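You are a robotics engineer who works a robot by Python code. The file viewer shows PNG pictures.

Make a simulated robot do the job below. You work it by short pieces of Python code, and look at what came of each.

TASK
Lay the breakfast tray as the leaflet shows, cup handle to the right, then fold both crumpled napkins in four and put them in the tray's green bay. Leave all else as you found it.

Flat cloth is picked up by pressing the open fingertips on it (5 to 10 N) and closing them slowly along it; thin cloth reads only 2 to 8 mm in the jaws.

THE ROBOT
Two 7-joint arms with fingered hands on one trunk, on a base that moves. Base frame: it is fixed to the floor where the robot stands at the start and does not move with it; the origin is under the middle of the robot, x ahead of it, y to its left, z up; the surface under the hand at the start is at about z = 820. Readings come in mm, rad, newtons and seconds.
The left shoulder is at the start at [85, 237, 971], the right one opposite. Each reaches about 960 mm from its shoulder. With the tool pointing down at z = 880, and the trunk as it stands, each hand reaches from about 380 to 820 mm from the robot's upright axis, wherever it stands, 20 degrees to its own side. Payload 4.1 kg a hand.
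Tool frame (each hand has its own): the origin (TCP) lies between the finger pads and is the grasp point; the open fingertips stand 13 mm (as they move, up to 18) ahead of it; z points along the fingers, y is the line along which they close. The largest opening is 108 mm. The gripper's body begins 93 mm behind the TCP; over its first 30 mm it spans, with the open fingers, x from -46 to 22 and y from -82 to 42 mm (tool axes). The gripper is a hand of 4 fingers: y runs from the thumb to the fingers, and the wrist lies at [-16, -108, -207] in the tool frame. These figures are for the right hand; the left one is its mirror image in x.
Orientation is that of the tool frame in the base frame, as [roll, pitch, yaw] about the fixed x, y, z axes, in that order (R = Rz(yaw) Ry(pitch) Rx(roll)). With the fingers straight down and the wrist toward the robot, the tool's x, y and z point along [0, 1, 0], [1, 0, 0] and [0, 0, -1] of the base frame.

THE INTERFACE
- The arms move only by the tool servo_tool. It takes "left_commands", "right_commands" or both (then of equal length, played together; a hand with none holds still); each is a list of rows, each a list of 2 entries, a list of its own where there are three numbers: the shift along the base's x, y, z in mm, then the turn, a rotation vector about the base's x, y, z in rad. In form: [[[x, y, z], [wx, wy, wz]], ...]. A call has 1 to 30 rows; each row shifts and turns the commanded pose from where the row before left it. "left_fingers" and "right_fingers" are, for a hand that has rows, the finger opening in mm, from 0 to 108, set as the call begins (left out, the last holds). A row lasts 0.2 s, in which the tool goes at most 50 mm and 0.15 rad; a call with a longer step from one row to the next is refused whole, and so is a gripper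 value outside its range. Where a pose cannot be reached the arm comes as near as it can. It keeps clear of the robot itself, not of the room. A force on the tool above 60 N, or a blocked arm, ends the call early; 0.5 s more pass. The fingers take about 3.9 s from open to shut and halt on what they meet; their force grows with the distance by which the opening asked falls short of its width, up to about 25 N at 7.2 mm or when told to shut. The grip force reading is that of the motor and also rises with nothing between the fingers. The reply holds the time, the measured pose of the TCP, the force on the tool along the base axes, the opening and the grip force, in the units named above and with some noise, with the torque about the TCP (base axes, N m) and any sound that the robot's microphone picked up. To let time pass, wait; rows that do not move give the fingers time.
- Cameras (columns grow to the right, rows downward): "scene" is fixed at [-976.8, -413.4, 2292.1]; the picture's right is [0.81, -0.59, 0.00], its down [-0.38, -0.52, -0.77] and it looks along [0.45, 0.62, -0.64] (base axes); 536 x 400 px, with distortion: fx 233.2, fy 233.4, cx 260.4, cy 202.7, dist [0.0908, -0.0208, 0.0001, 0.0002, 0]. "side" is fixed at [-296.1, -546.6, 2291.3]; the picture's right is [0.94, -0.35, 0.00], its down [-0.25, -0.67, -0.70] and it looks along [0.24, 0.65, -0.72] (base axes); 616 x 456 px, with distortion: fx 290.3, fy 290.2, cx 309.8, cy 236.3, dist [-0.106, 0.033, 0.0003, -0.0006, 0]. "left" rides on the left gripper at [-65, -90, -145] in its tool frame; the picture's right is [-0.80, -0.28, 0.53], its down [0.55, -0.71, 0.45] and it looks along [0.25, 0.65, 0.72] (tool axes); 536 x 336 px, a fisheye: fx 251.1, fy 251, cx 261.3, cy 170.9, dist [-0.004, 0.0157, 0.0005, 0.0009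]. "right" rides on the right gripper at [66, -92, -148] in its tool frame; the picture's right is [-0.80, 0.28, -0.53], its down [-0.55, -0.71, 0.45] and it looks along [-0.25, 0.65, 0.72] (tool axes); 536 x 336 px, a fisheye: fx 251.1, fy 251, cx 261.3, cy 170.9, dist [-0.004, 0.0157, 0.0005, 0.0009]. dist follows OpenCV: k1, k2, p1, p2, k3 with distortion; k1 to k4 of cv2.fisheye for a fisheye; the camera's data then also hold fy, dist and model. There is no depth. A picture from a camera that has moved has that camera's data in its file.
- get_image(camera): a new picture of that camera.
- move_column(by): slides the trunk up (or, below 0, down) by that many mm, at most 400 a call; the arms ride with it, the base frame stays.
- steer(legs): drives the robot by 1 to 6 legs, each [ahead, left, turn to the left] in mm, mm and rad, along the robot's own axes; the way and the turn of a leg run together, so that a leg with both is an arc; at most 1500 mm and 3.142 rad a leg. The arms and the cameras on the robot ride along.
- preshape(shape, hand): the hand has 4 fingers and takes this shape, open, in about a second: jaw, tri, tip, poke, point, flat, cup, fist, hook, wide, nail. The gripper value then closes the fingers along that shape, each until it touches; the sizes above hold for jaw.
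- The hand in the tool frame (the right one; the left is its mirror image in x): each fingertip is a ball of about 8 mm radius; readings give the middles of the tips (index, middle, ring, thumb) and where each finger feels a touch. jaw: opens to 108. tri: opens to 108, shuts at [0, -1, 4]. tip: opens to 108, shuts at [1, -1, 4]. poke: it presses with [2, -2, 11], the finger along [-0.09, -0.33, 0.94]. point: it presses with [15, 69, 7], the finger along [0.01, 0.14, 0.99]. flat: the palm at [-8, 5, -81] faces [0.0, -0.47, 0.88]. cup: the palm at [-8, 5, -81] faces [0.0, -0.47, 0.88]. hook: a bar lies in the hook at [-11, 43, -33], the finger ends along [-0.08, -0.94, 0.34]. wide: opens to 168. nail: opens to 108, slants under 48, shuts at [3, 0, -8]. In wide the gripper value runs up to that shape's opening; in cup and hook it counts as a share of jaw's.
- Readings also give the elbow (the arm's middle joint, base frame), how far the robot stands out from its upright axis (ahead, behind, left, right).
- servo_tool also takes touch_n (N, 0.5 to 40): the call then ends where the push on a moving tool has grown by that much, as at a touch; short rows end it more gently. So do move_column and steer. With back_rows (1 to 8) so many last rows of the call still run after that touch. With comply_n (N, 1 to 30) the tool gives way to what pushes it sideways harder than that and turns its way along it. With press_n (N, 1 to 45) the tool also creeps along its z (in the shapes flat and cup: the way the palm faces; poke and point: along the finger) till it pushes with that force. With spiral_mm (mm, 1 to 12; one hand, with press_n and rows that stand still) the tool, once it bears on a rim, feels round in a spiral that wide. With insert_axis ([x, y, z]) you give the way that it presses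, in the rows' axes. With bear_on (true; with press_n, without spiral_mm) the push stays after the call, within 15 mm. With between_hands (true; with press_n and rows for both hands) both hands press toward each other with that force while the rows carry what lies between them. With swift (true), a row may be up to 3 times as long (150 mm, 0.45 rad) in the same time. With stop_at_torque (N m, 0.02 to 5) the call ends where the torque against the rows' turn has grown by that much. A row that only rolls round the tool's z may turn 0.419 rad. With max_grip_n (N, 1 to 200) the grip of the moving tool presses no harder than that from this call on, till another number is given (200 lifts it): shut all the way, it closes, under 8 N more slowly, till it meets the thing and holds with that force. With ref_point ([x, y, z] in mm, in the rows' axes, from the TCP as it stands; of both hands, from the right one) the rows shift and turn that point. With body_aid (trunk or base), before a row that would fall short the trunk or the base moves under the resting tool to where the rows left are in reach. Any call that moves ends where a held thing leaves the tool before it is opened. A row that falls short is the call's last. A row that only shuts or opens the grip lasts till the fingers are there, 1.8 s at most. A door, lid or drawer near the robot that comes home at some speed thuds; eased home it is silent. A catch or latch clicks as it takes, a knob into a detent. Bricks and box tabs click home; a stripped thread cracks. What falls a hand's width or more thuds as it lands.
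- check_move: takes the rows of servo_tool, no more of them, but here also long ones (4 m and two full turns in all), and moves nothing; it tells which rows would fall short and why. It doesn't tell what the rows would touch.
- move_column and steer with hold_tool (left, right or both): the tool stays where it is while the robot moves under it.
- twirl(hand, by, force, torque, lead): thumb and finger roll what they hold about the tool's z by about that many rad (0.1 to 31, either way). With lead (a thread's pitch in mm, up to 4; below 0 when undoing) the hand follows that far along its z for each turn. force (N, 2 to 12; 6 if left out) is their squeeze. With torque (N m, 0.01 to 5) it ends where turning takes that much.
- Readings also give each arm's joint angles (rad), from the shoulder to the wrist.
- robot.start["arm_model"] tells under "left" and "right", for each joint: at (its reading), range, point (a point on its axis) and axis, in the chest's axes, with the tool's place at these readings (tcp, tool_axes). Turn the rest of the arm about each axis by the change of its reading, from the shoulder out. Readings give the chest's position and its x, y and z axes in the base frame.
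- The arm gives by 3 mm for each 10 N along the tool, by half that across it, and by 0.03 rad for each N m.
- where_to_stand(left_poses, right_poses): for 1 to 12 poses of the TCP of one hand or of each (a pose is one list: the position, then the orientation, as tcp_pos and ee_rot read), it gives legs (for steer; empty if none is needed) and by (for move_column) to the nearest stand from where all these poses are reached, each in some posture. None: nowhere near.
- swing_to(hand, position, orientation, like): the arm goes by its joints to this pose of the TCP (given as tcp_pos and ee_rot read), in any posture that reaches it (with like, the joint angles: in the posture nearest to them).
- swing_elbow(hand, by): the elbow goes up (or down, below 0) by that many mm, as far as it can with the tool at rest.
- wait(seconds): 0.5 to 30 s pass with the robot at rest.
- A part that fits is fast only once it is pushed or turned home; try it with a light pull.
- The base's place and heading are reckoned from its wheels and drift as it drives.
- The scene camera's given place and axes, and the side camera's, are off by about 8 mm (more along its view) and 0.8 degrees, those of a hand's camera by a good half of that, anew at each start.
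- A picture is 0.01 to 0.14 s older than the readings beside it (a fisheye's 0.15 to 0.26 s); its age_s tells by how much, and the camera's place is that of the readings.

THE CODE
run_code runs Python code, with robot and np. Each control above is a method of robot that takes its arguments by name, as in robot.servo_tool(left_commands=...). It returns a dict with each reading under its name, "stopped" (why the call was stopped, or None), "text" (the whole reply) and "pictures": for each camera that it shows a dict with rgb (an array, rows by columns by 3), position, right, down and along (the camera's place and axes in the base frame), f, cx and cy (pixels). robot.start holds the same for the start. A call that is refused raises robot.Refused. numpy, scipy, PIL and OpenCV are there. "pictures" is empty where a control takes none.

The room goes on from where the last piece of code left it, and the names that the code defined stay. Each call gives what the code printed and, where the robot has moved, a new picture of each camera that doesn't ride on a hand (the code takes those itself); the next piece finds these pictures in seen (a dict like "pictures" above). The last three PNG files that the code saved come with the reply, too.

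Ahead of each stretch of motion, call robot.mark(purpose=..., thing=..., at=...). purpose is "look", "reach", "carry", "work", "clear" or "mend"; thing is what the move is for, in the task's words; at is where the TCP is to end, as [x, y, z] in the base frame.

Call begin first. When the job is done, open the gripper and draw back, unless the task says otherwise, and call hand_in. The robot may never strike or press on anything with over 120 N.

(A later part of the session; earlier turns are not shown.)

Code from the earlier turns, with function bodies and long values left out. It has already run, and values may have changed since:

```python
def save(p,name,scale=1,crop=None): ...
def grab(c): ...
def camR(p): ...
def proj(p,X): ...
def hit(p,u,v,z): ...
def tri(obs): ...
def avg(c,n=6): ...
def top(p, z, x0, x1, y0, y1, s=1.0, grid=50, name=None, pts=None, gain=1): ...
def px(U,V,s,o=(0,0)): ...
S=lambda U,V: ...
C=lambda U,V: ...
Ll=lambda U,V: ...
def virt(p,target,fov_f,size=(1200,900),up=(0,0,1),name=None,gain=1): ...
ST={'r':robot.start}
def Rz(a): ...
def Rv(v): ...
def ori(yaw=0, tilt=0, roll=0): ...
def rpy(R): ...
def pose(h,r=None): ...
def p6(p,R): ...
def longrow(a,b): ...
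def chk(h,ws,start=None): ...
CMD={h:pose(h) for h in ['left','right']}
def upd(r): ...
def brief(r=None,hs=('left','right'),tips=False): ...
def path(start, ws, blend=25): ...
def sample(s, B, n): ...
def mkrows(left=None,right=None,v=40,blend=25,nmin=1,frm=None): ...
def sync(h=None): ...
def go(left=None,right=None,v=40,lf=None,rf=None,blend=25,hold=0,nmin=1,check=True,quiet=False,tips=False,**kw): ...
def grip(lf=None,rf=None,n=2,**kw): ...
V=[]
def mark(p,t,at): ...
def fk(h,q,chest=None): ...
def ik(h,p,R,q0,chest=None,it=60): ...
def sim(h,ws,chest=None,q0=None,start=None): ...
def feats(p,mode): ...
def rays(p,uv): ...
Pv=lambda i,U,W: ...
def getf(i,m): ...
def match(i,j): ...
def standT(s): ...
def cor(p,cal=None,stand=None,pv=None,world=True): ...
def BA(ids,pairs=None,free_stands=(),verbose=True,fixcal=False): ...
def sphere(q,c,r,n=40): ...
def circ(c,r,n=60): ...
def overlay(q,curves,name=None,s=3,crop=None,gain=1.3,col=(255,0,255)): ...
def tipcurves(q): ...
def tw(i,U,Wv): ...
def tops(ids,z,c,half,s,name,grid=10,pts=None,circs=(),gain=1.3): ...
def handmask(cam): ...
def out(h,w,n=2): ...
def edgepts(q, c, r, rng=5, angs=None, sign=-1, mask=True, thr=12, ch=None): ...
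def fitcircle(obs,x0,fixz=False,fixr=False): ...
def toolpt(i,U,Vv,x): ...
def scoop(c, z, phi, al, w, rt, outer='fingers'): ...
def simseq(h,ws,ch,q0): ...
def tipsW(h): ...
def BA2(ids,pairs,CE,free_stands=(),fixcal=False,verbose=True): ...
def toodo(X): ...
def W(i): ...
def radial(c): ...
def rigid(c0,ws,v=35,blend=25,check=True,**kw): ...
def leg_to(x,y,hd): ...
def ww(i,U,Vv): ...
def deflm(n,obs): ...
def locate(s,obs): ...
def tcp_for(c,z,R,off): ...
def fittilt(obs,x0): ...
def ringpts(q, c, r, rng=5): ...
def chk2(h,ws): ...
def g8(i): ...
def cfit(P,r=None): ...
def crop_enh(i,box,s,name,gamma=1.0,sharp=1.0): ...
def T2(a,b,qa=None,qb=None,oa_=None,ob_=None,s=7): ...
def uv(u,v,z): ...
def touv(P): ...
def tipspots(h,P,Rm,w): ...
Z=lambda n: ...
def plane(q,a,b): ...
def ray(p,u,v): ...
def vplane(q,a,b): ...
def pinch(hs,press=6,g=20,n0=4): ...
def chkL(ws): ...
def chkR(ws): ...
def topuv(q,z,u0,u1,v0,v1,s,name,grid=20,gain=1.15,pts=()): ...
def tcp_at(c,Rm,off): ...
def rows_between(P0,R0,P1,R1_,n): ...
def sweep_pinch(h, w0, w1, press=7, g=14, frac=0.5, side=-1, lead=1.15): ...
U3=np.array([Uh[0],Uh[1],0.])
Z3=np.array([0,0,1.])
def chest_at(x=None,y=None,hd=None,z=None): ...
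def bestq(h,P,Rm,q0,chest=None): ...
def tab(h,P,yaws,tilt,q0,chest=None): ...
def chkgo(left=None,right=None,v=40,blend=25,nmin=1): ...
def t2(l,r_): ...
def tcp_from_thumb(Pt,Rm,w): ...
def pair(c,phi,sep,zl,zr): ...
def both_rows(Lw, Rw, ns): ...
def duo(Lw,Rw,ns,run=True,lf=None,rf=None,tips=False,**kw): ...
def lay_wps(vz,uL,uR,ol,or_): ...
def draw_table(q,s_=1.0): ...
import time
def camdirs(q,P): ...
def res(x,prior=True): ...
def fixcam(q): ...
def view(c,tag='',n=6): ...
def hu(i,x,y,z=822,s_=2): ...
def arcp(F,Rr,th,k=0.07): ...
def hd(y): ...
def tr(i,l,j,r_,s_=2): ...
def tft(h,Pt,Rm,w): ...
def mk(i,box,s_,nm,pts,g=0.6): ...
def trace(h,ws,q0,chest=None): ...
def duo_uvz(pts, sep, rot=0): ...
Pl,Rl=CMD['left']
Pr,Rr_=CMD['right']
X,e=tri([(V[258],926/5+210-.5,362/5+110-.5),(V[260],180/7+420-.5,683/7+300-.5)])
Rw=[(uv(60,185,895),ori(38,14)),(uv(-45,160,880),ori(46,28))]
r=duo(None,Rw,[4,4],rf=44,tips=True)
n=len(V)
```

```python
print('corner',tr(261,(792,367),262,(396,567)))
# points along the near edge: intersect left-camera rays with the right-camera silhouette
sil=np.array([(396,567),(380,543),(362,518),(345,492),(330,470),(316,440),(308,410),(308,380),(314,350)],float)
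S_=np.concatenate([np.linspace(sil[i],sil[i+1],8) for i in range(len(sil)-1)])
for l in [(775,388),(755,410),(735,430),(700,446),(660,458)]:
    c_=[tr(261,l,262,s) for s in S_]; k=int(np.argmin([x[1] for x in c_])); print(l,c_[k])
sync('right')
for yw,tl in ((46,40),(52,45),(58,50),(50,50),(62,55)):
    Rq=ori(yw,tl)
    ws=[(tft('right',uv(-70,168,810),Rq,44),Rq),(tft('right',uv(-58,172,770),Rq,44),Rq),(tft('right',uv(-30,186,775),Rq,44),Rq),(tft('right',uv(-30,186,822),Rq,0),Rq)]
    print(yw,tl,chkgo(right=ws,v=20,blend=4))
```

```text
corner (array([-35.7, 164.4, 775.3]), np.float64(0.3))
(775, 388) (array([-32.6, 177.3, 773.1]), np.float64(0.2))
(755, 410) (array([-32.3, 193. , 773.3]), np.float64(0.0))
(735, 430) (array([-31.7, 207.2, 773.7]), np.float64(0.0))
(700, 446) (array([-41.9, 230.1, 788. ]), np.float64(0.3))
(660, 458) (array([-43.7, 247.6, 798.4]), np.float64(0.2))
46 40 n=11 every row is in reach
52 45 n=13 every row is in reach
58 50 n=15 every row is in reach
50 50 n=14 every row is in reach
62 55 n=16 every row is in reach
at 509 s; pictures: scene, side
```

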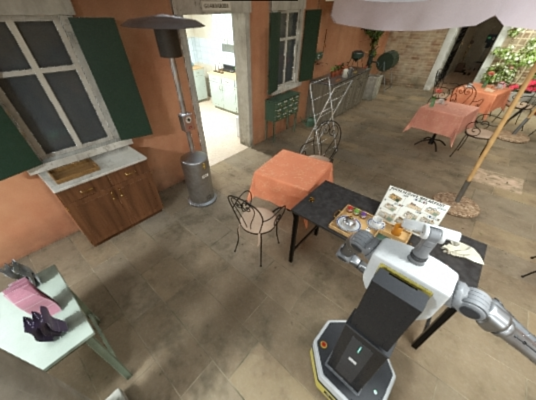

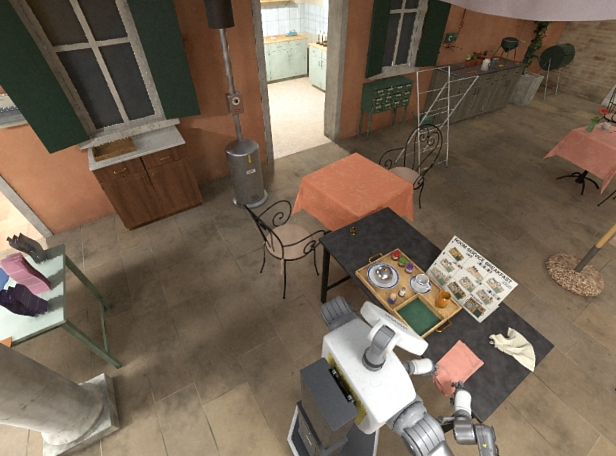

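```python
sync()
Ra=ori(32,-8); FT44=np.array([0,30,4.5])
Pa=uv(135,200,838)-Ra@FT44
Rw=[(uv(30,175,885),ori(40,14)),(Pa+22*Z3,Ra),(Pa,Ra)]
Lw=[(uv(-20,281,840),ori(-14,36)),(uv(-5,281,843),ori(-14,30)),(uv(2,281,843),ori(-14,28))]
mark('mend','pink napkin',Pa+32*U3)
r=duo(Lw,Rw,[3,4,2])
r=upd(robot.servo_tool(right_commands=Z(2),press_n=5)); 
rows=[[list(map(float,k*U3)),[0,0,0]] for k in (4,8,8,8,5)]
r=upd(robot.servo_tool(right_commands=rows,press_n=5)); brief(r,['right'],True); sync('right')
Pr,Rr_=CMD['right']
Rw=[(Pr+25*Z3,Rr_),(uv(60,170,895),ori(42,20)),(uv(-25,160,875),ori(48,45))]
mark('reach','pink napkin',Rw[-1][0])
r=duo(None,Rw,[2,4,4],rf=44,tips=True)
time.sleep(0.6)
view('left','l',8); view('right','r',8)
n=len(V); print(n)
save(V[n-2],'a.png',2); save(V[n-1],'b.png',2)
```

```text
t 511.4 stopped: None | base [-38.4, -303.2, 0.176] chest z 1280.7
  left [ 474.8 -305.3  842.8] rot [ -0.  -28.1 -13.9] F [-0.9, 1.8, 3.0] T [-0.12, 0.33, -0.13] w 0.0 g 14.1 q [0.48, 0.361, -1.379, 1.824, -0.585, -1.11, 1.391] elb [163.0, 67.0, 959.0]
  right [ 597.9 -371.1  846.1] rot [ 0.1  8.1 31.8] F [-2.0, 1.2, -1.0] T [-0.09, -0.54, 0.01] w 41.9 g 0.2 q [0.773, 0.84, -0.915, 1.587, -2.241, 1.04, -2.681] elb [374.0, -713.0, 1118.0]
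   > left joints allow a turn about the tool's z of: [2.967, -1.047]
   > right joints allow a turn about the tool's z of: [5.934, -0.175]
  uv left [  1.7 280.9 842.8] err [-0.3 -0.2 -0.2]
  uv right [107.8 190.2 846.1] err [ 0.2 -0.  -0.5]
t 513.9 stopped: None | base [-38.4, -303.2, 0.174] chest z 1280.7
  right [ 628.6 -364.8  836.6] rot [ 0.2  7.7 31.8] F [-4.0, 1.6, 7.4] T [-0.12, -0.62, -0.09] w 43.6 g 0.0 q [0.805, 0.791, -0.925, 1.447, -2.208, 0.99, -2.761] elb [384.0, -693.0, 1116.0]
    tips [[8.8, 28.0, 2.8], [-9.7, 28.9, 3.7], [-26.9, -8.2, -60.3], [-2.0, -29.3, 2.7]]
   > right joints allow a turn about the tool's z of: [2.618, -0.175]
t 516.6 stopped: None | base [-38.4, -303.2, 0.176] chest z 1280.8
  right [ 473.9 -429.6  872. ] rot [ -0.4 -44.8  48.3] F [1.9, -0.6, -4.0] T [0.56, -0.5, 0.58] w 43.5 g 0.0 q [-0.04, 1.049, -0.532, 1.96, -2.766, -0.124, -2.688] elb [140.0, -845.0, 1076.0]
    tips [[10.2, 29.9, 4.5], [-10.3, 29.4, 4.6], [-26.9, -8.2, -60.3], [-2.9, -31.0, 3.1]]
   > right joints allow a turn about the tool's z of: [1.222, -0.873]
  uv right [-25.9 159.7 872. ] err [-0.8 -0.5 -3. ]
265
at 518 s; pictures: scene, side, a.png, b.png
```

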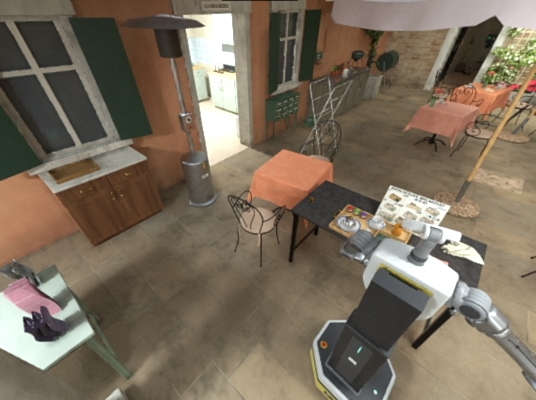

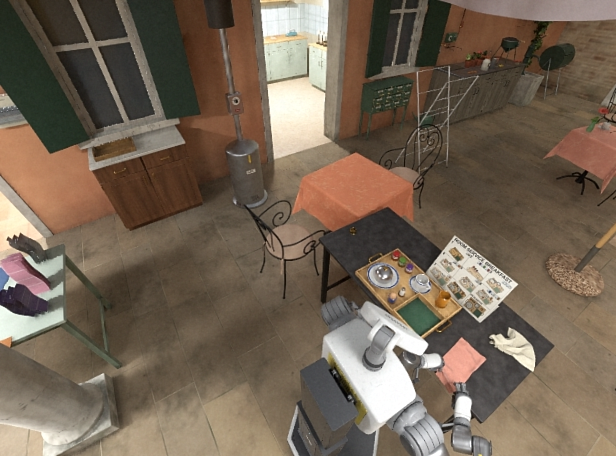

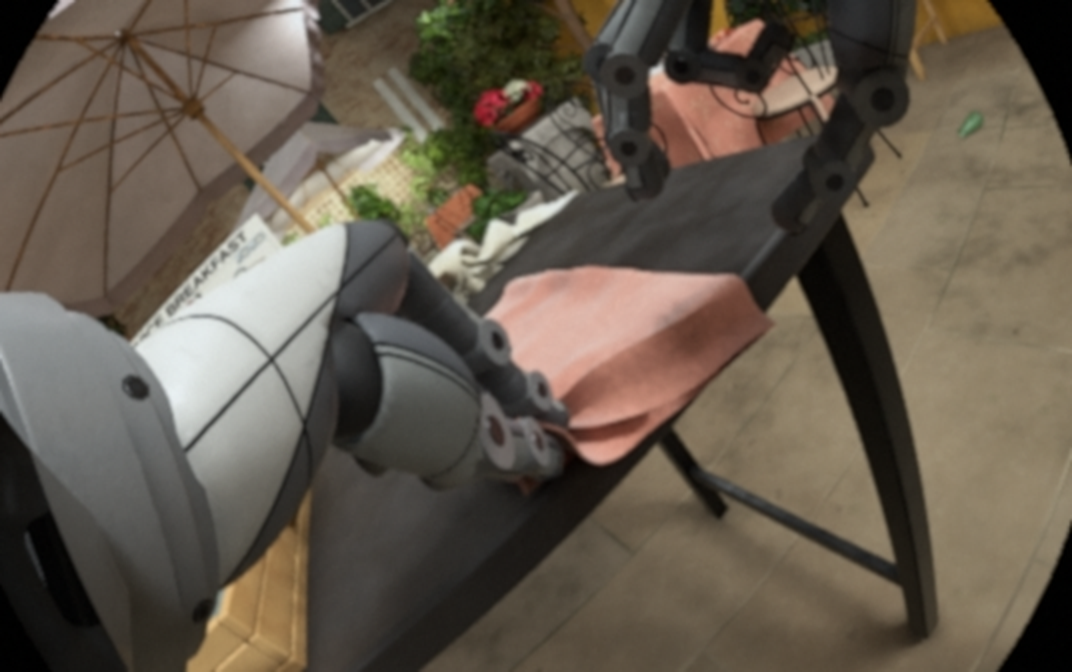

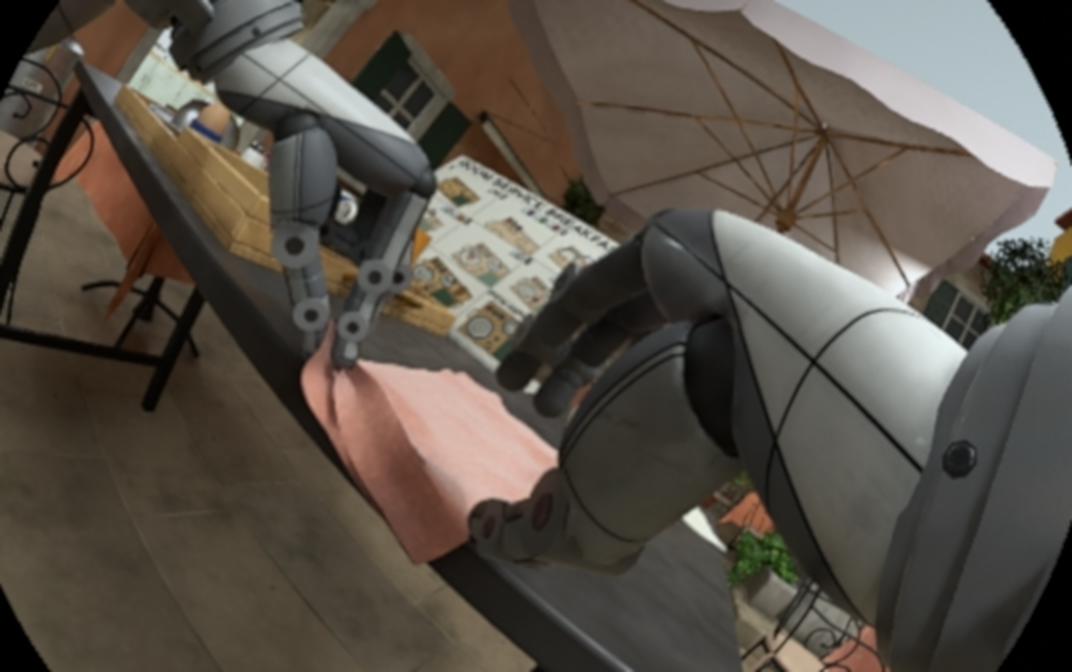

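```python
print('corner',tr(263,(775,322),264,(416,563)))
sil=np.array([(416,563),(400,540),(380,510),(360,485),(345,465),(330,438)],float)
S_=np.concatenate([np.linspace(sil[i],sil[i+1],8) for i in range(len(sil)-1)])
for l in [(755,340),(735,360),(710,385)]:
    c_=[tr(263,l,264,s) for s in S_]; k=int(np.argmin([x[1] for x in c_])); print(l,c_[k])
print(hu(263,738,277,826))
```

```text
corner (array([-17.7, 166.5, 799.7]), np.float64(0.0))
(755, 340) (array([ -9.6, 175.9, 796. ]), np.float64(0.1))
(735, 360) (array([-24.8, 200.9, 810.7]), np.float64(0.1))
(710, 385) (array([-24.4, 216.9, 812.1]), np.float64(0.0))
[ -9.  166.6 826. ]
at 518 s; pictures: none, as the robot has not moved
```

```python
sync('right'); Rq=ori(48,45)
ws=[(tft('right',uv(-48,154,815),Rq,70),Rq),(tft('right',uv(-42,158,783),Rq,70),Rq),(tft('right',uv(-13,180,781),Rq,70),Rq)]
mark('reach','pink napkin',ws[-1][0])
r=duo(None,ws,[2,3,4],rf=70,tips=True)
print([np.round(touv(t),1) for t in tipsW('right')])
time.sleep(0.5); view('left','l',4)
ws=[(tft('right',uv(-20,180,800),Rq,46),Rq),(tft('right',uv(-20,180,820),Rq,20),Rq)]
mark('work','pink napkin',ws[-1][0])
r=duo(None,ws,[4,5],rf=20,tips=True)
print([np.round(touv(t),1) for t in tipsW('right')])
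time.sleep(0.8)
view('left','l',8); view('right','r',8)
n=len(V); print(n)
crop_enh(n-3,(250,70,430,250),5,'a.png',0.65,1.2);crop_enh(n-2,(250,70,430,250),5,'b.png',0.65,1.2); crop_enh(n-1,(120,120,310,300),5,'c.png',0.65,1.2)
```

```text
t 520.9 stopped: None | base [-38.4, -303.2, 0.174] chest z 1280.2
  right [ 499.7 -383.9  813.7] rot [  0.1 -44.9  47.9] F [-0.4, 2.4, -4.1] T [0.39, -0.61, 0.03] w 70.0 g 0.1 q [0.08, 0.888, -0.66, 1.758, -2.775, -0.164, -2.763] elb [171.0, -799.0, 1027.0]
    tips [[10.0, 42.4, 4.3], [-9.9, 41.4, 3.6], [-26.9, -8.2, -60.3], [-5.4, -42.7, 3.3]]
   > right joints allow a turn about the tool's z of: [1.222, -0.698]
  uv right [  9.1 198.8 813.7] err [0.9 0.1 0.2]
[array([ 30.2, 226.1, 840.6]), array([ 40.8, 209.2, 840.4]), array([-14.6, 148.7, 850.6]), array([-10.5, 178.2, 781.2])]
t 524.1 stopped: None | base [-38.4, -303.2, 0.174] chest z 1280.2
  right [ 480.  -401.6  832.7] rot [  0.1 -44.9  47.9] F [1.1, 0.8, -2.6] T [0.46, -0.24, 0.32] w 10.0 g 1.1 q [0.014, 0.946, -0.614, 1.847, -2.749, -0.154, -2.773] elb [152.0, -818.0, 1042.0]
    tips [[9.1, 10.5, 4.4], [-9.9, 10.6, 3.9], [-26.9, -6.8, -66.3], [0.5, -12.1, 3.1]]
   > right joints allow a turn about the tool's z of: [1.222, -0.698]
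  uv right [-13.9 185.7 832.7] err [0.1 0.  0.3]
[array([-10.7, 199.3, 837. ]), array([2.000e-01, 1.836e+02, 8.374e+02]), array([-40.3, 133.8, 874.8]), array([-19.4, 182.4, 822. ])]
268
at 526 s; pictures: scene, side, a.png, b.png, c.png
```

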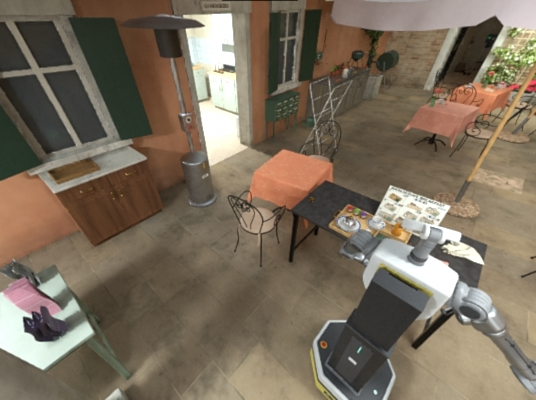

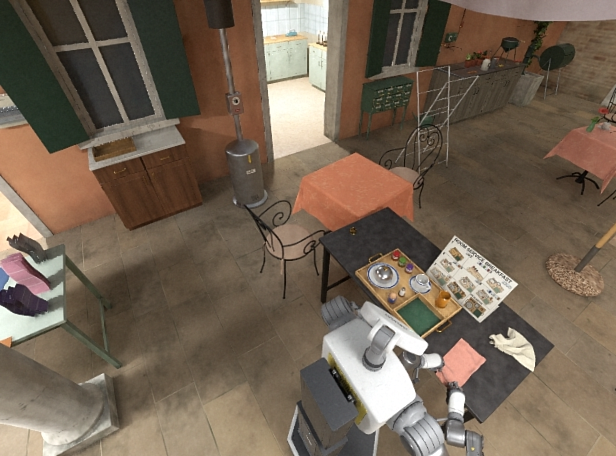

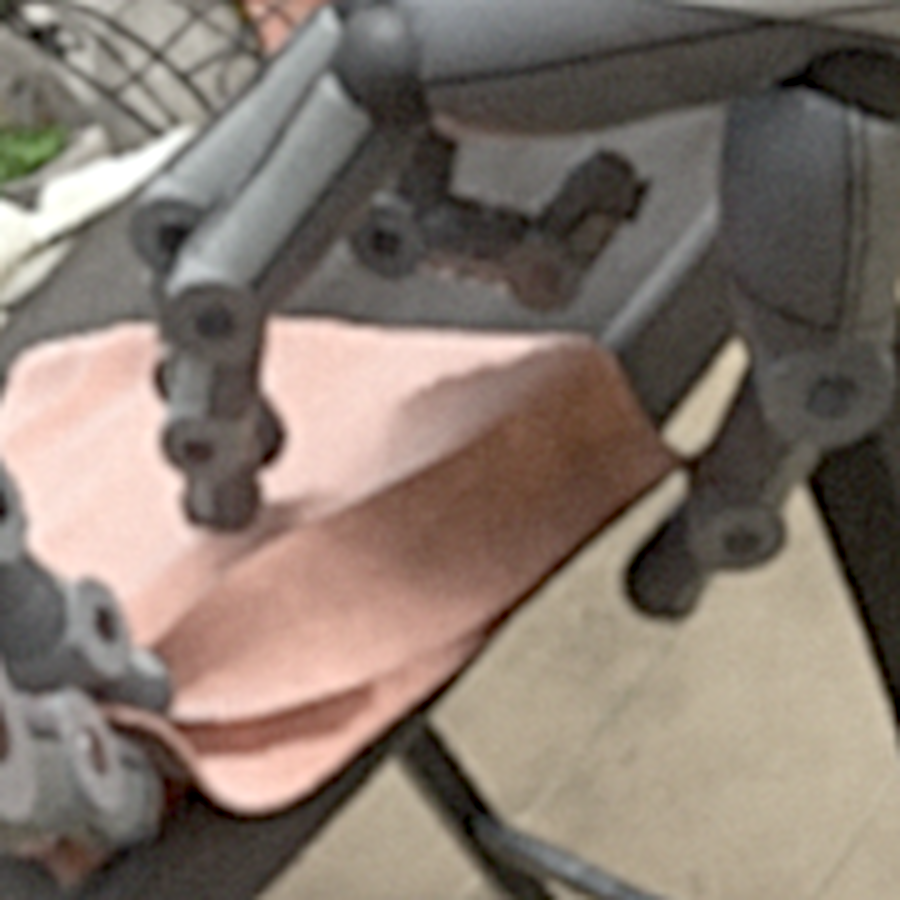

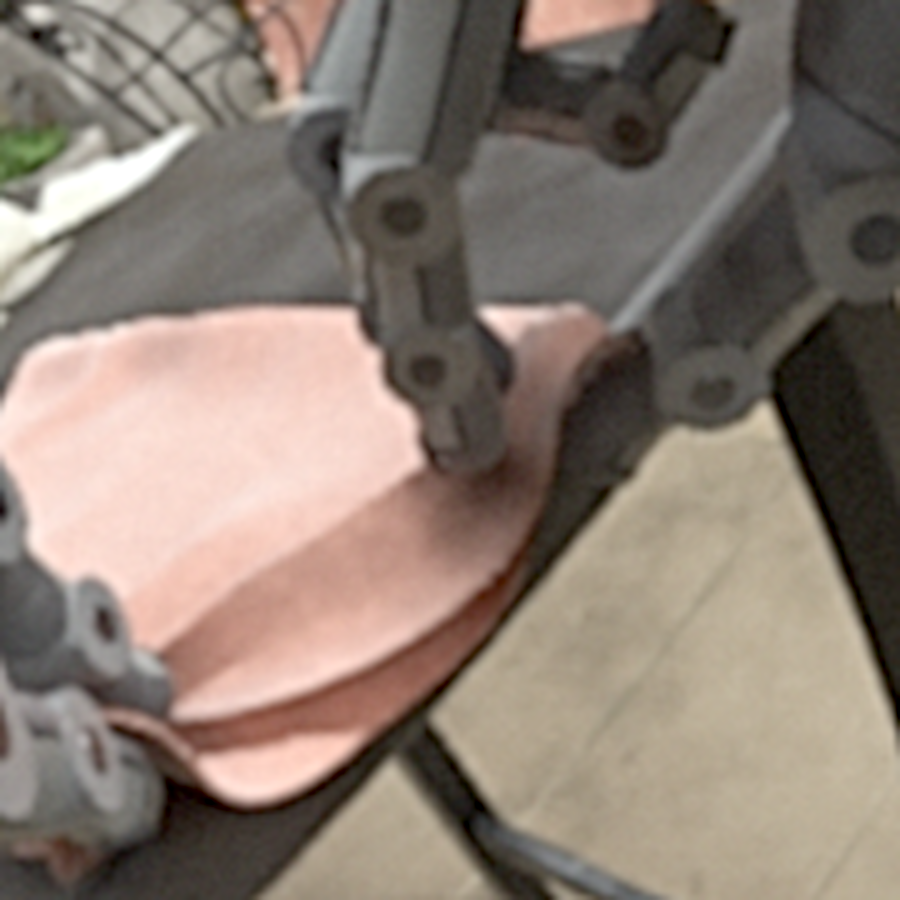

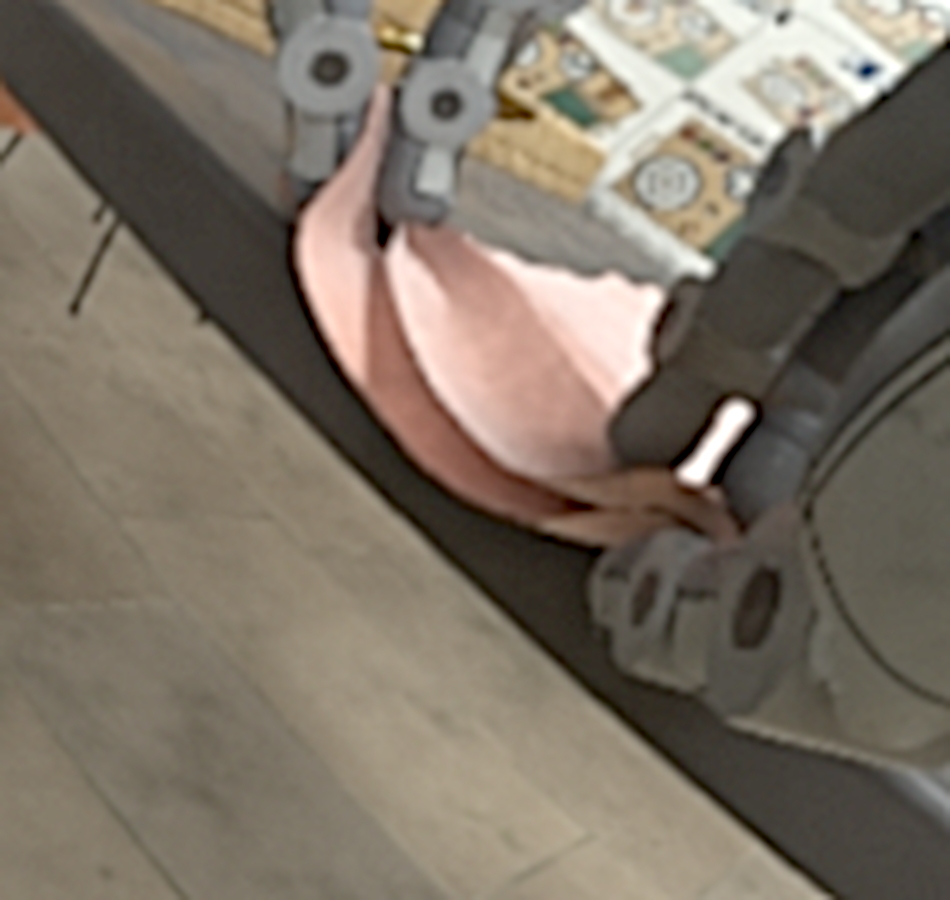

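```python
r=upd(robot.servo_tool(right_commands=[[[0,0,1.],[0,0,0]]]+Z(3),right_fingers=0,max_grip_n=14)); brief(r,['right'],True); sync()
Lw=[(uv(26,282,895),ori(-17,24)),(uv(90,284,1005),ori(-22,12)),(uv(165,295,1110),ori(-28,3)),(uv(195,330,1175),ori(-30,0))]
Rw=[(uv(20,181,893),ori(44,30)),(uv(90,180,1007),ori(38,14)),(uv(165,190,1112),ori(33,3)),(uv(195,225,1177),ori(30,0))]
duo(Lw,Rw,[4,4,4,4],run=False)
mark('carry','pink napkin',Rw[-1][0])
r=duo(Lw,Rw,[4,4,4,4],tips=True)
time.sleep(1.5)
view('left','l',5); view('right','r',5); view('side','s',5)
n=len(V); print(n)
save(V[n-3],'a.png',2); save(V[n-2],'b.png',2); crop_enh(n-1,(420,280,580,440),6,'c.png',0.8,1.0)
```

```text
t 530.4 stopped: None | base [-38.4, -303.2, 0.174] chest z 1280.2
  right [ 480.5 -401.9  833.6] rot [  0.1 -44.9  47.9] F [0.9, 0.7, -2.7] T [0.47, -0.28, 0.27] w 5.5 g 13.8 q [0.014, 0.948, -0.614, 1.848, -2.749, -0.154, -2.773] elb [152.0, -819.0, 1043.0]
    tips [[8.9, 7.0, 3.1], [-9.3, 8.6, 3.9], [-26.9, -5.6, -70.7], [0.5, -7.6, 1.2]]
   > left_mean force: [0.41, 1.29, 3.45]
   > right_mean force: [0.82, 0.97, -2.79]
   > right joints allow a turn about the tool's z of: [1.222, -0.698]
n 16 {'left': (np.float64(38.8), np.float64(0.062)), 'right': (np.float64(40.1), np.float64(0.081))} sep [97, 97, 98, 99, 100, 102, 103, 103, 104, 104, 104, 104, 105, 105, 105, 105, 105]
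every row is in reach
t 534.4 stopped: None | base [-38.4, -303.2, 0.174] chest z 1280.4
  left [ 652.4 -216.7 1177.3] rot [ -0.3  -0.2 -30.3] F [-0.3, -2.1, 1.9] T [-0.08, -0.07, -0.15] w 0.0 g 13.4 q [1.337, 0.565, -0.883, 1.716, 1.094, -1.384, 0.618] elb [359.0, 98.0, 1255.0]
    tips [[-11.3, 4.3, 4.9], [10.8, 2.5, 5.9], [27.1, -3.7, -71.0], [-1.6, -8.2, 5.2]]
  right [ 675.5 -316.9 1178.2] rot [-0.1 -0.1 30. ] F [-1.8, 3.5, -2.5] T [0.13, -0.37, -0.1] w 3.9 g 13.4 q [1.234, 0.846, -0.672, 1.525, -2.016, 1.442, -2.705] elb [446.0, -662.0, 1264.0]
    tips [[8.9, 7.0, 3.1], [-9.3, 8.6, 3.9], [-26.6, -4.3, -70.8], [0.5, -7.6, 1.2]]
   > left joints allow a turn about the tool's z of: [1.571, -0.873]
   > right joints allow a turn about the tool's z of: [1.396, -0.175]
  uv left [ 194.1  329.3 1177.3] err [-0.7 -0.9  2.3]
  uv right [ 195.2  226.5 1178.2] err [-0.1  1.5  1.2]
271
at 537 s; pictures: scene, side, a.png, b.png, c.png
```

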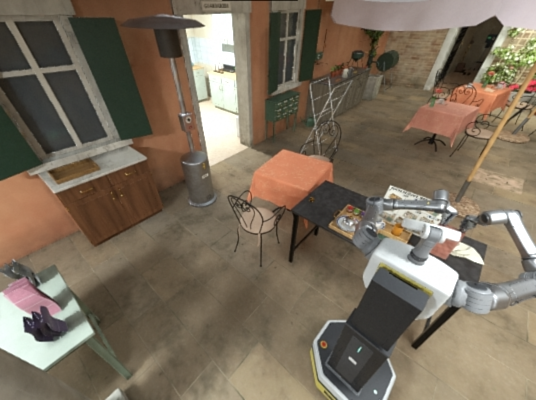

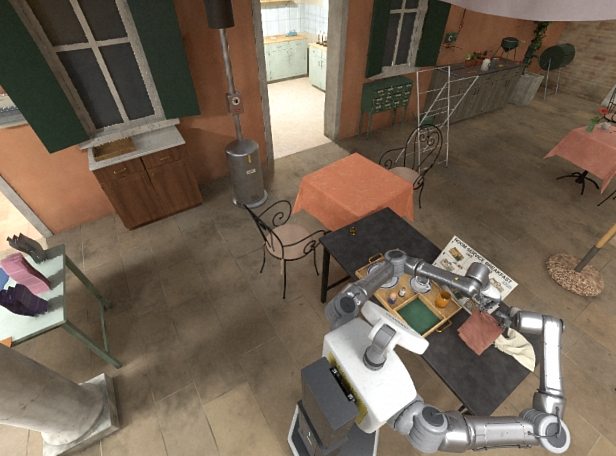

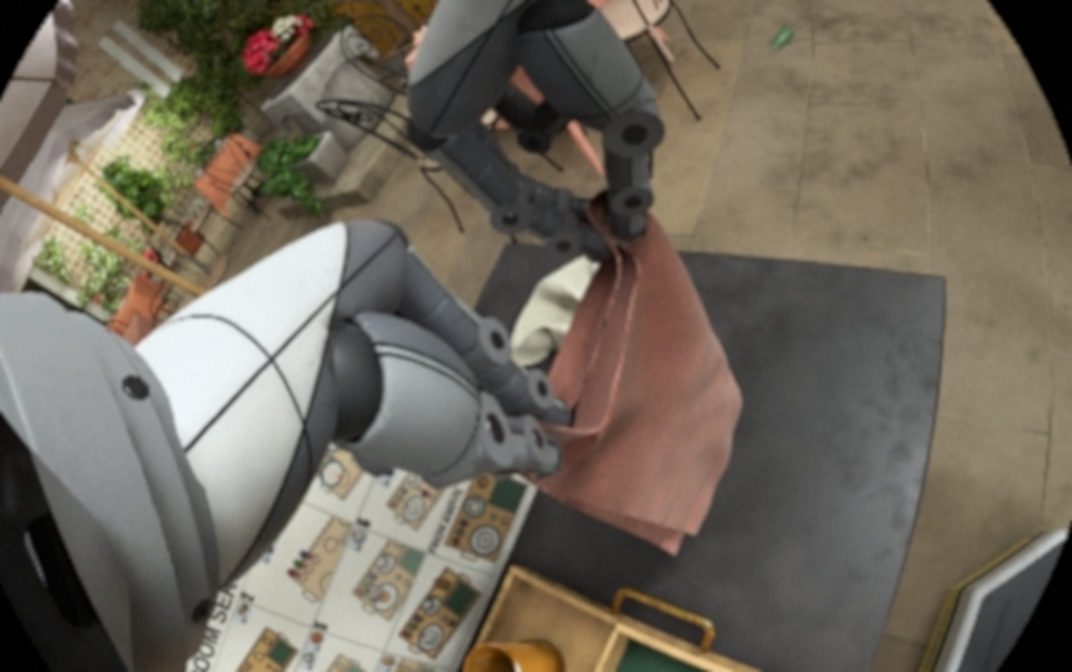

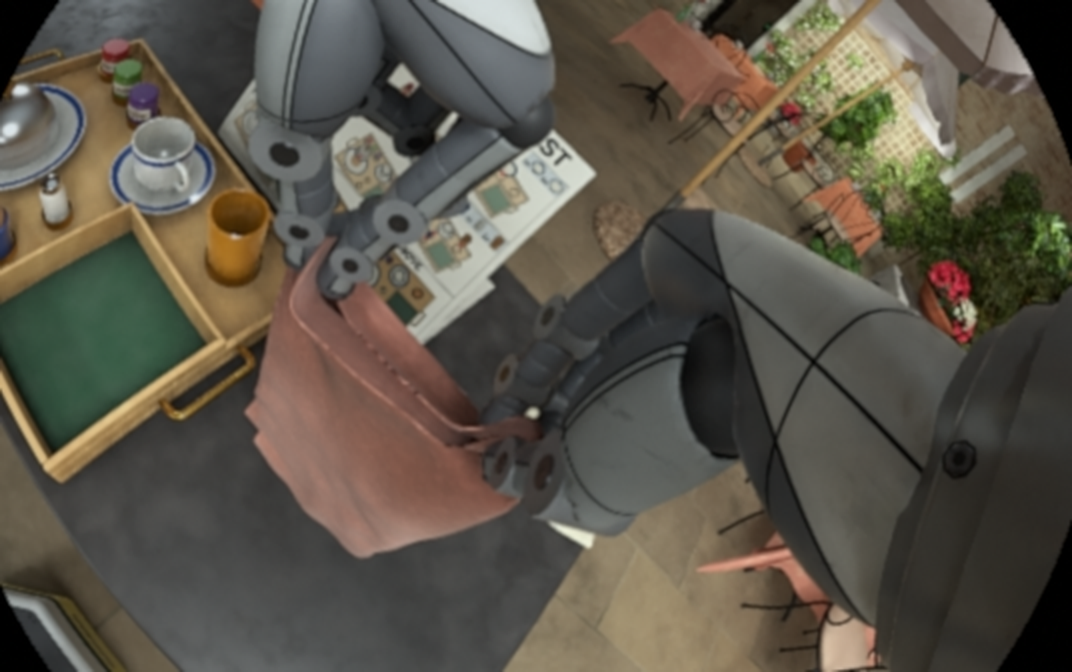

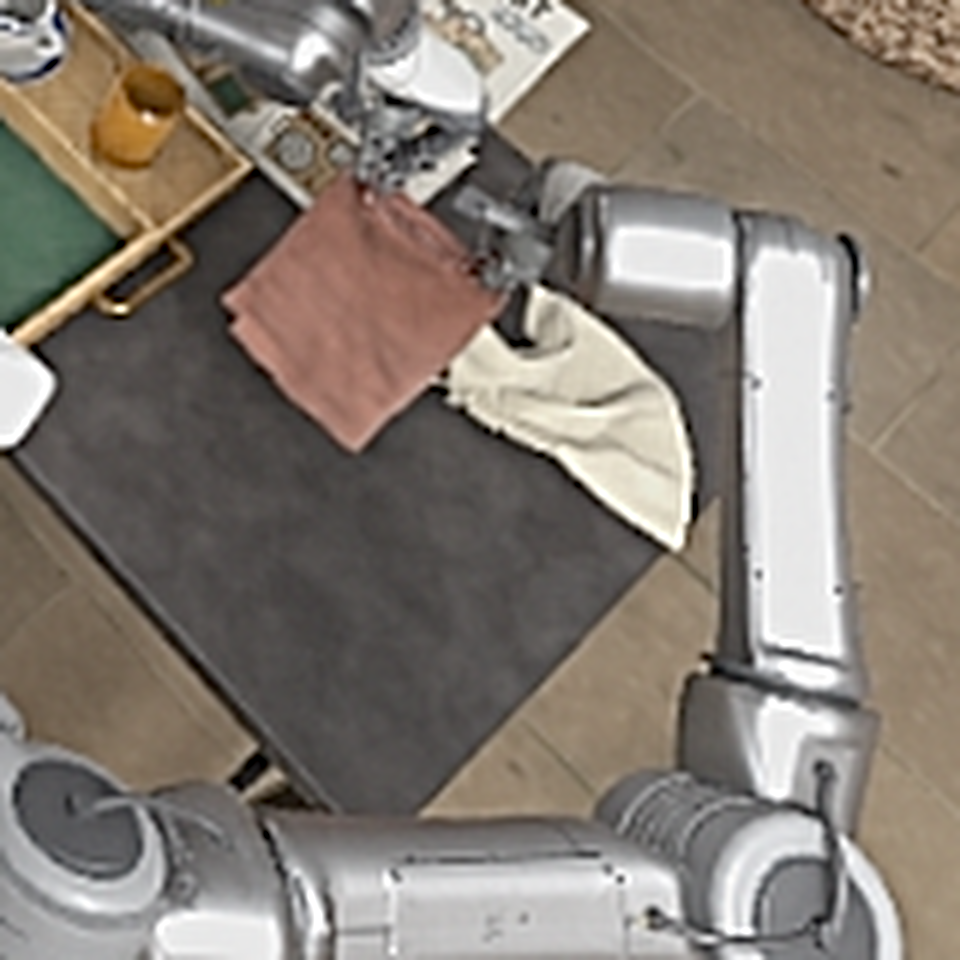

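```python
print('C',tr(268,(675,556),269,(246,412)),'B',tr(268,(697,536),269,(254,442)),'F',tr(268,(743,402),269,(362,558)))
sync()
ptsA=[(190,400,1178,0,-30,30),(195,510,1176,0,-30,30),(200,536,1160,0,-30,30),(206,537,1118,0,-30,30)]
LA,RA=duo_uvz(ptsA,104); duo(LA,RA,[3,4,3,4],run=False)
ptsB=[(196,537,1092,0,-30,30),(160,537,1058,0,-28,32),(110,537,1008,0,-26,34),(62,537,960,0,-25,35),(100,537,930,0,-25,35),(150,537,895,-3,-25,35),(182,537,850,-5,-25,35)]
LB,RB=duo_uvz(ptsB,104)
print(trace('left',LB,np.array(ST['r']['left_joint angles']))); print(trace('right',RB,np.array(ST['r']['right_joint angles'])))
```

```text
C (array([197.4, 357.9, 916.5]), np.float64(0.0)) B (array([188.5, 336. , 906.2]), np.float64(0.1)) F (array([196.6, 200.6, 871.3]), np.float64(0.5))
n 14 {'left': (np.float64(47.5), np.float64(0.003)), 'right': (np.float64(47.0), np.float64(0.001))} sep [102, 103, 103, 103, 104, 104, 104, 104, 104, 104, 104, 104, 104, 104, 104]
every row is in reach
0.64(j4) 0.51(j4) 0.37(j4) 0.28(j4) 0.44(j4) 0.54(j6) 0.64(j6)
0.68(j7) 0.68(j5) 0.59(j5) 0.48(j5) 0.47(j5) 0.55(j5) 0.54(j7)
at 540 s; pictures: scene, side
```

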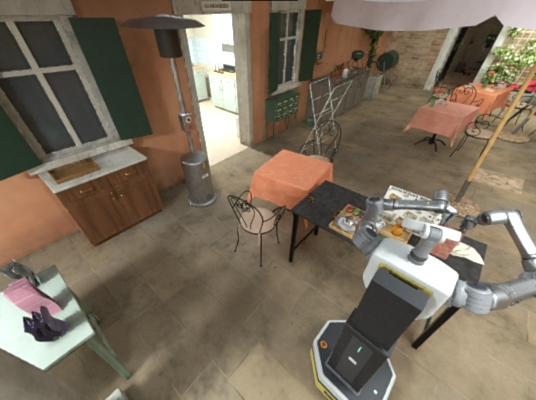

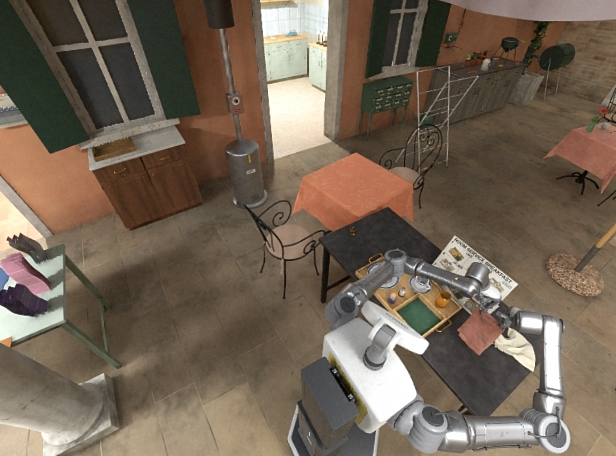

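```python
ptsA=[(190,390,1186,0,-30,30),(195,505,1186,0,-30,30),(200,542,1168,0,-30,30),(207,545,1126,0,-30,30)]
LA,RA=duo_uvz(ptsA,104)
mark('carry','pink napkin',RA[-1][0])
r=duo(LA,RA,[3,4,3,4])
time.sleep(1.5)
view('left','l',4); view('right','r',4)
n=len(V); print(n)
save(V[n-2],'a.png',2); save(V[n-1],'b.png',2)
```

```text
t 543.4 stopped: None | base [-38.4, -303.2, 0.176] chest z 1280.3
  left [ 607.8   48.9 1126.4] rot [  0.    0.1 -30. ] F [0.1, -1.0, 3.2] T [-0.21, 0.21, 0.05] w 0.0 g 14.4 q [1.012, 1.035, -0.691, 1.841, 1.318, -1.25, 0.225] elb [222.0, 256.0, 1231.0]
  right [ 628.9  -52.1 1128.1] rot [ 0.1  0.3 30. ] F [-3.2, 4.3, -0.7] T [0.03, -0.4, -0.02] w 4.2 g 13.3 q [1.44, 0.3, -0.85, 1.196, -2.271, 1.408, -2.449] elb [465.0, -440.0, 1264.0]
   > left joints allow a turn about the tool's z of: [2.793, -0.873]
   > right joints allow a turn about the tool's z of: [1.222, -0.349]
  uv left [ 207.6  598.3 1126.4] err [0.3 1.4 0.4]
  uv right [ 206.5  495.1 1128.1] err [-0.9  2.   0.1]
273
at 546 s; pictures: scene, side, a.png, b.png
```

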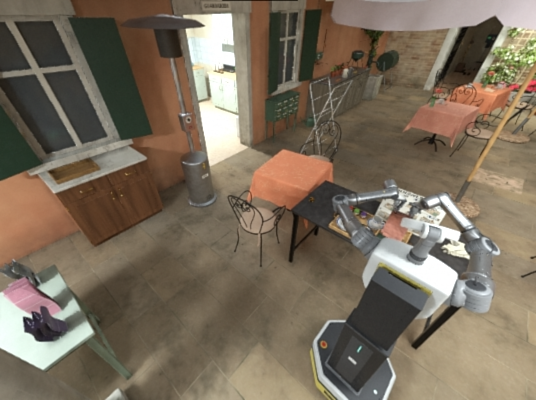

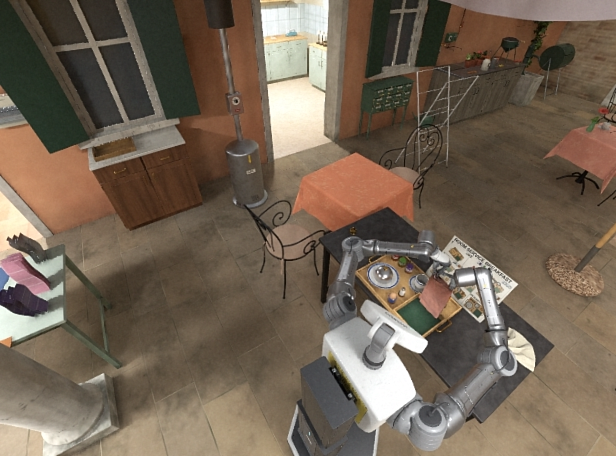

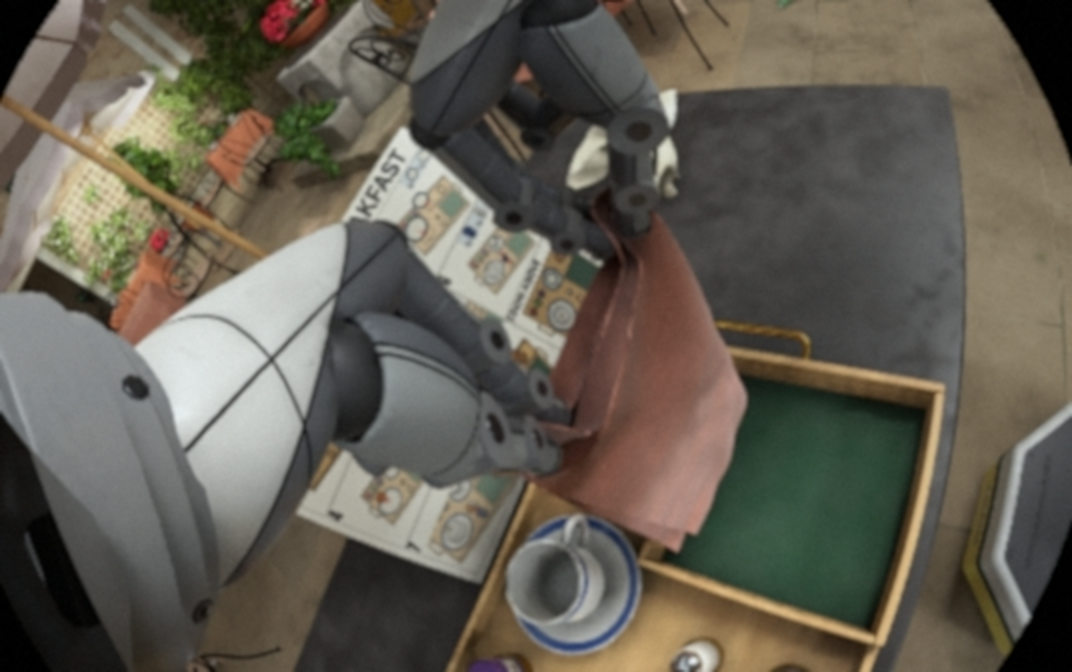

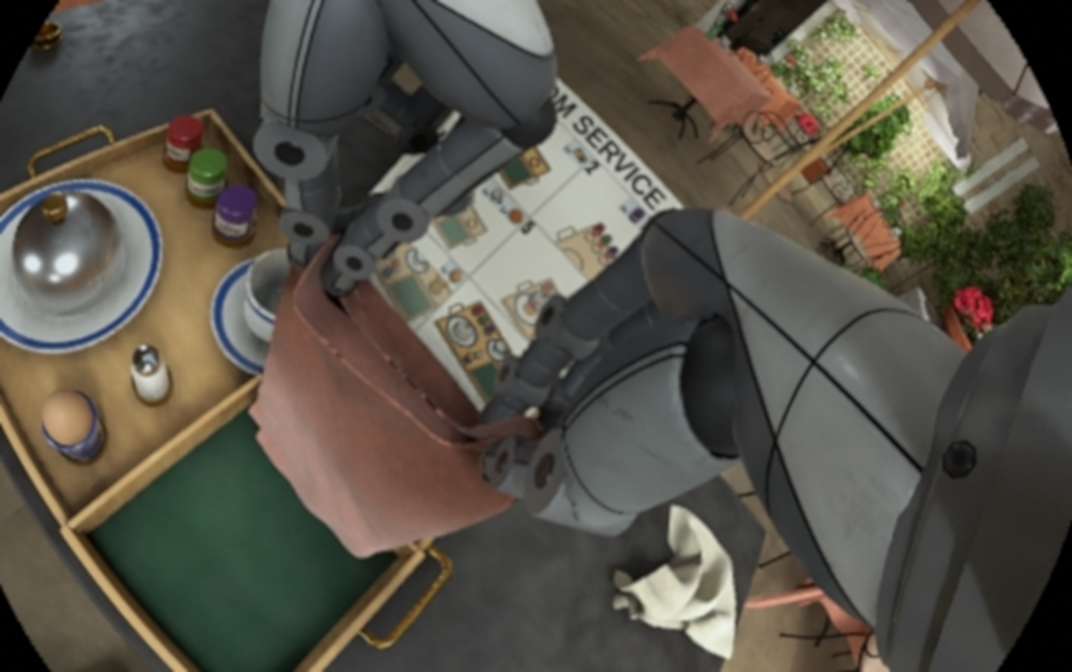

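```python
sync()
ptsB=[(203,545,1101,0,-30,30),(163,545,1064,0,-28,32),(112,545,1014,0,-26,34),(62,545,964,0,-25,35)]
LB,RB=duo_uvz(ptsB,103.5)
mark('work','pink napkin',RB[-1][0])
r=duo(LB,RB,[3,3,4,4])
time.sleep(1.0)
view('left','l',4); view('right','r',4); view('side','s',5)
n=len(V); print(n)
save(V[n-3],'a.png',2); save(V[n-2],'b.png',2); crop_enh(n-1,(370,260,490,380),8,'c.png',0.8,1.0)
```

```text
t 549.1 stopped: None | base [-38.4, -303.2, 0.174] chest z 1280.9
  left [466.6  15.8 963.1] rot [ -0.3  -0.3 -25. ] F [2.6, -1.5, 2.1] T [-0.21, 0.54, -0.15] w 0.0 g 13.8 q [0.51, 1.094, -0.742, 2.271, 0.815, -1.089, 0.559] elb [101.0, 283.0, 1135.0]
  right [490.1 -85.5 965.4] rot [-0.1 -0.4 34.9] F [-1.4, 5.9, -0.8] T [-0.08, -0.1, 0.14] w 3.0 g 14.0 q [1.134, 0.346, -1.045, 1.7, -2.503, 1.419, -2.157] elb [444.0, -495.0, 1149.0]
   > left joints allow a turn about the tool's z of: [3.316, -0.873]
   > right joints allow a turn about the tool's z of: [1.396, -0.698]
  uv left [ 62.6 596.3 963.1] err [ 0.7 -0.3 -0.9]
  uv right [ 63.8 492.3 965.4] err [ 2.  -0.6 -0.6]
276
at 551 s; pictures: scene, side, a.png, b.png, c.png
```

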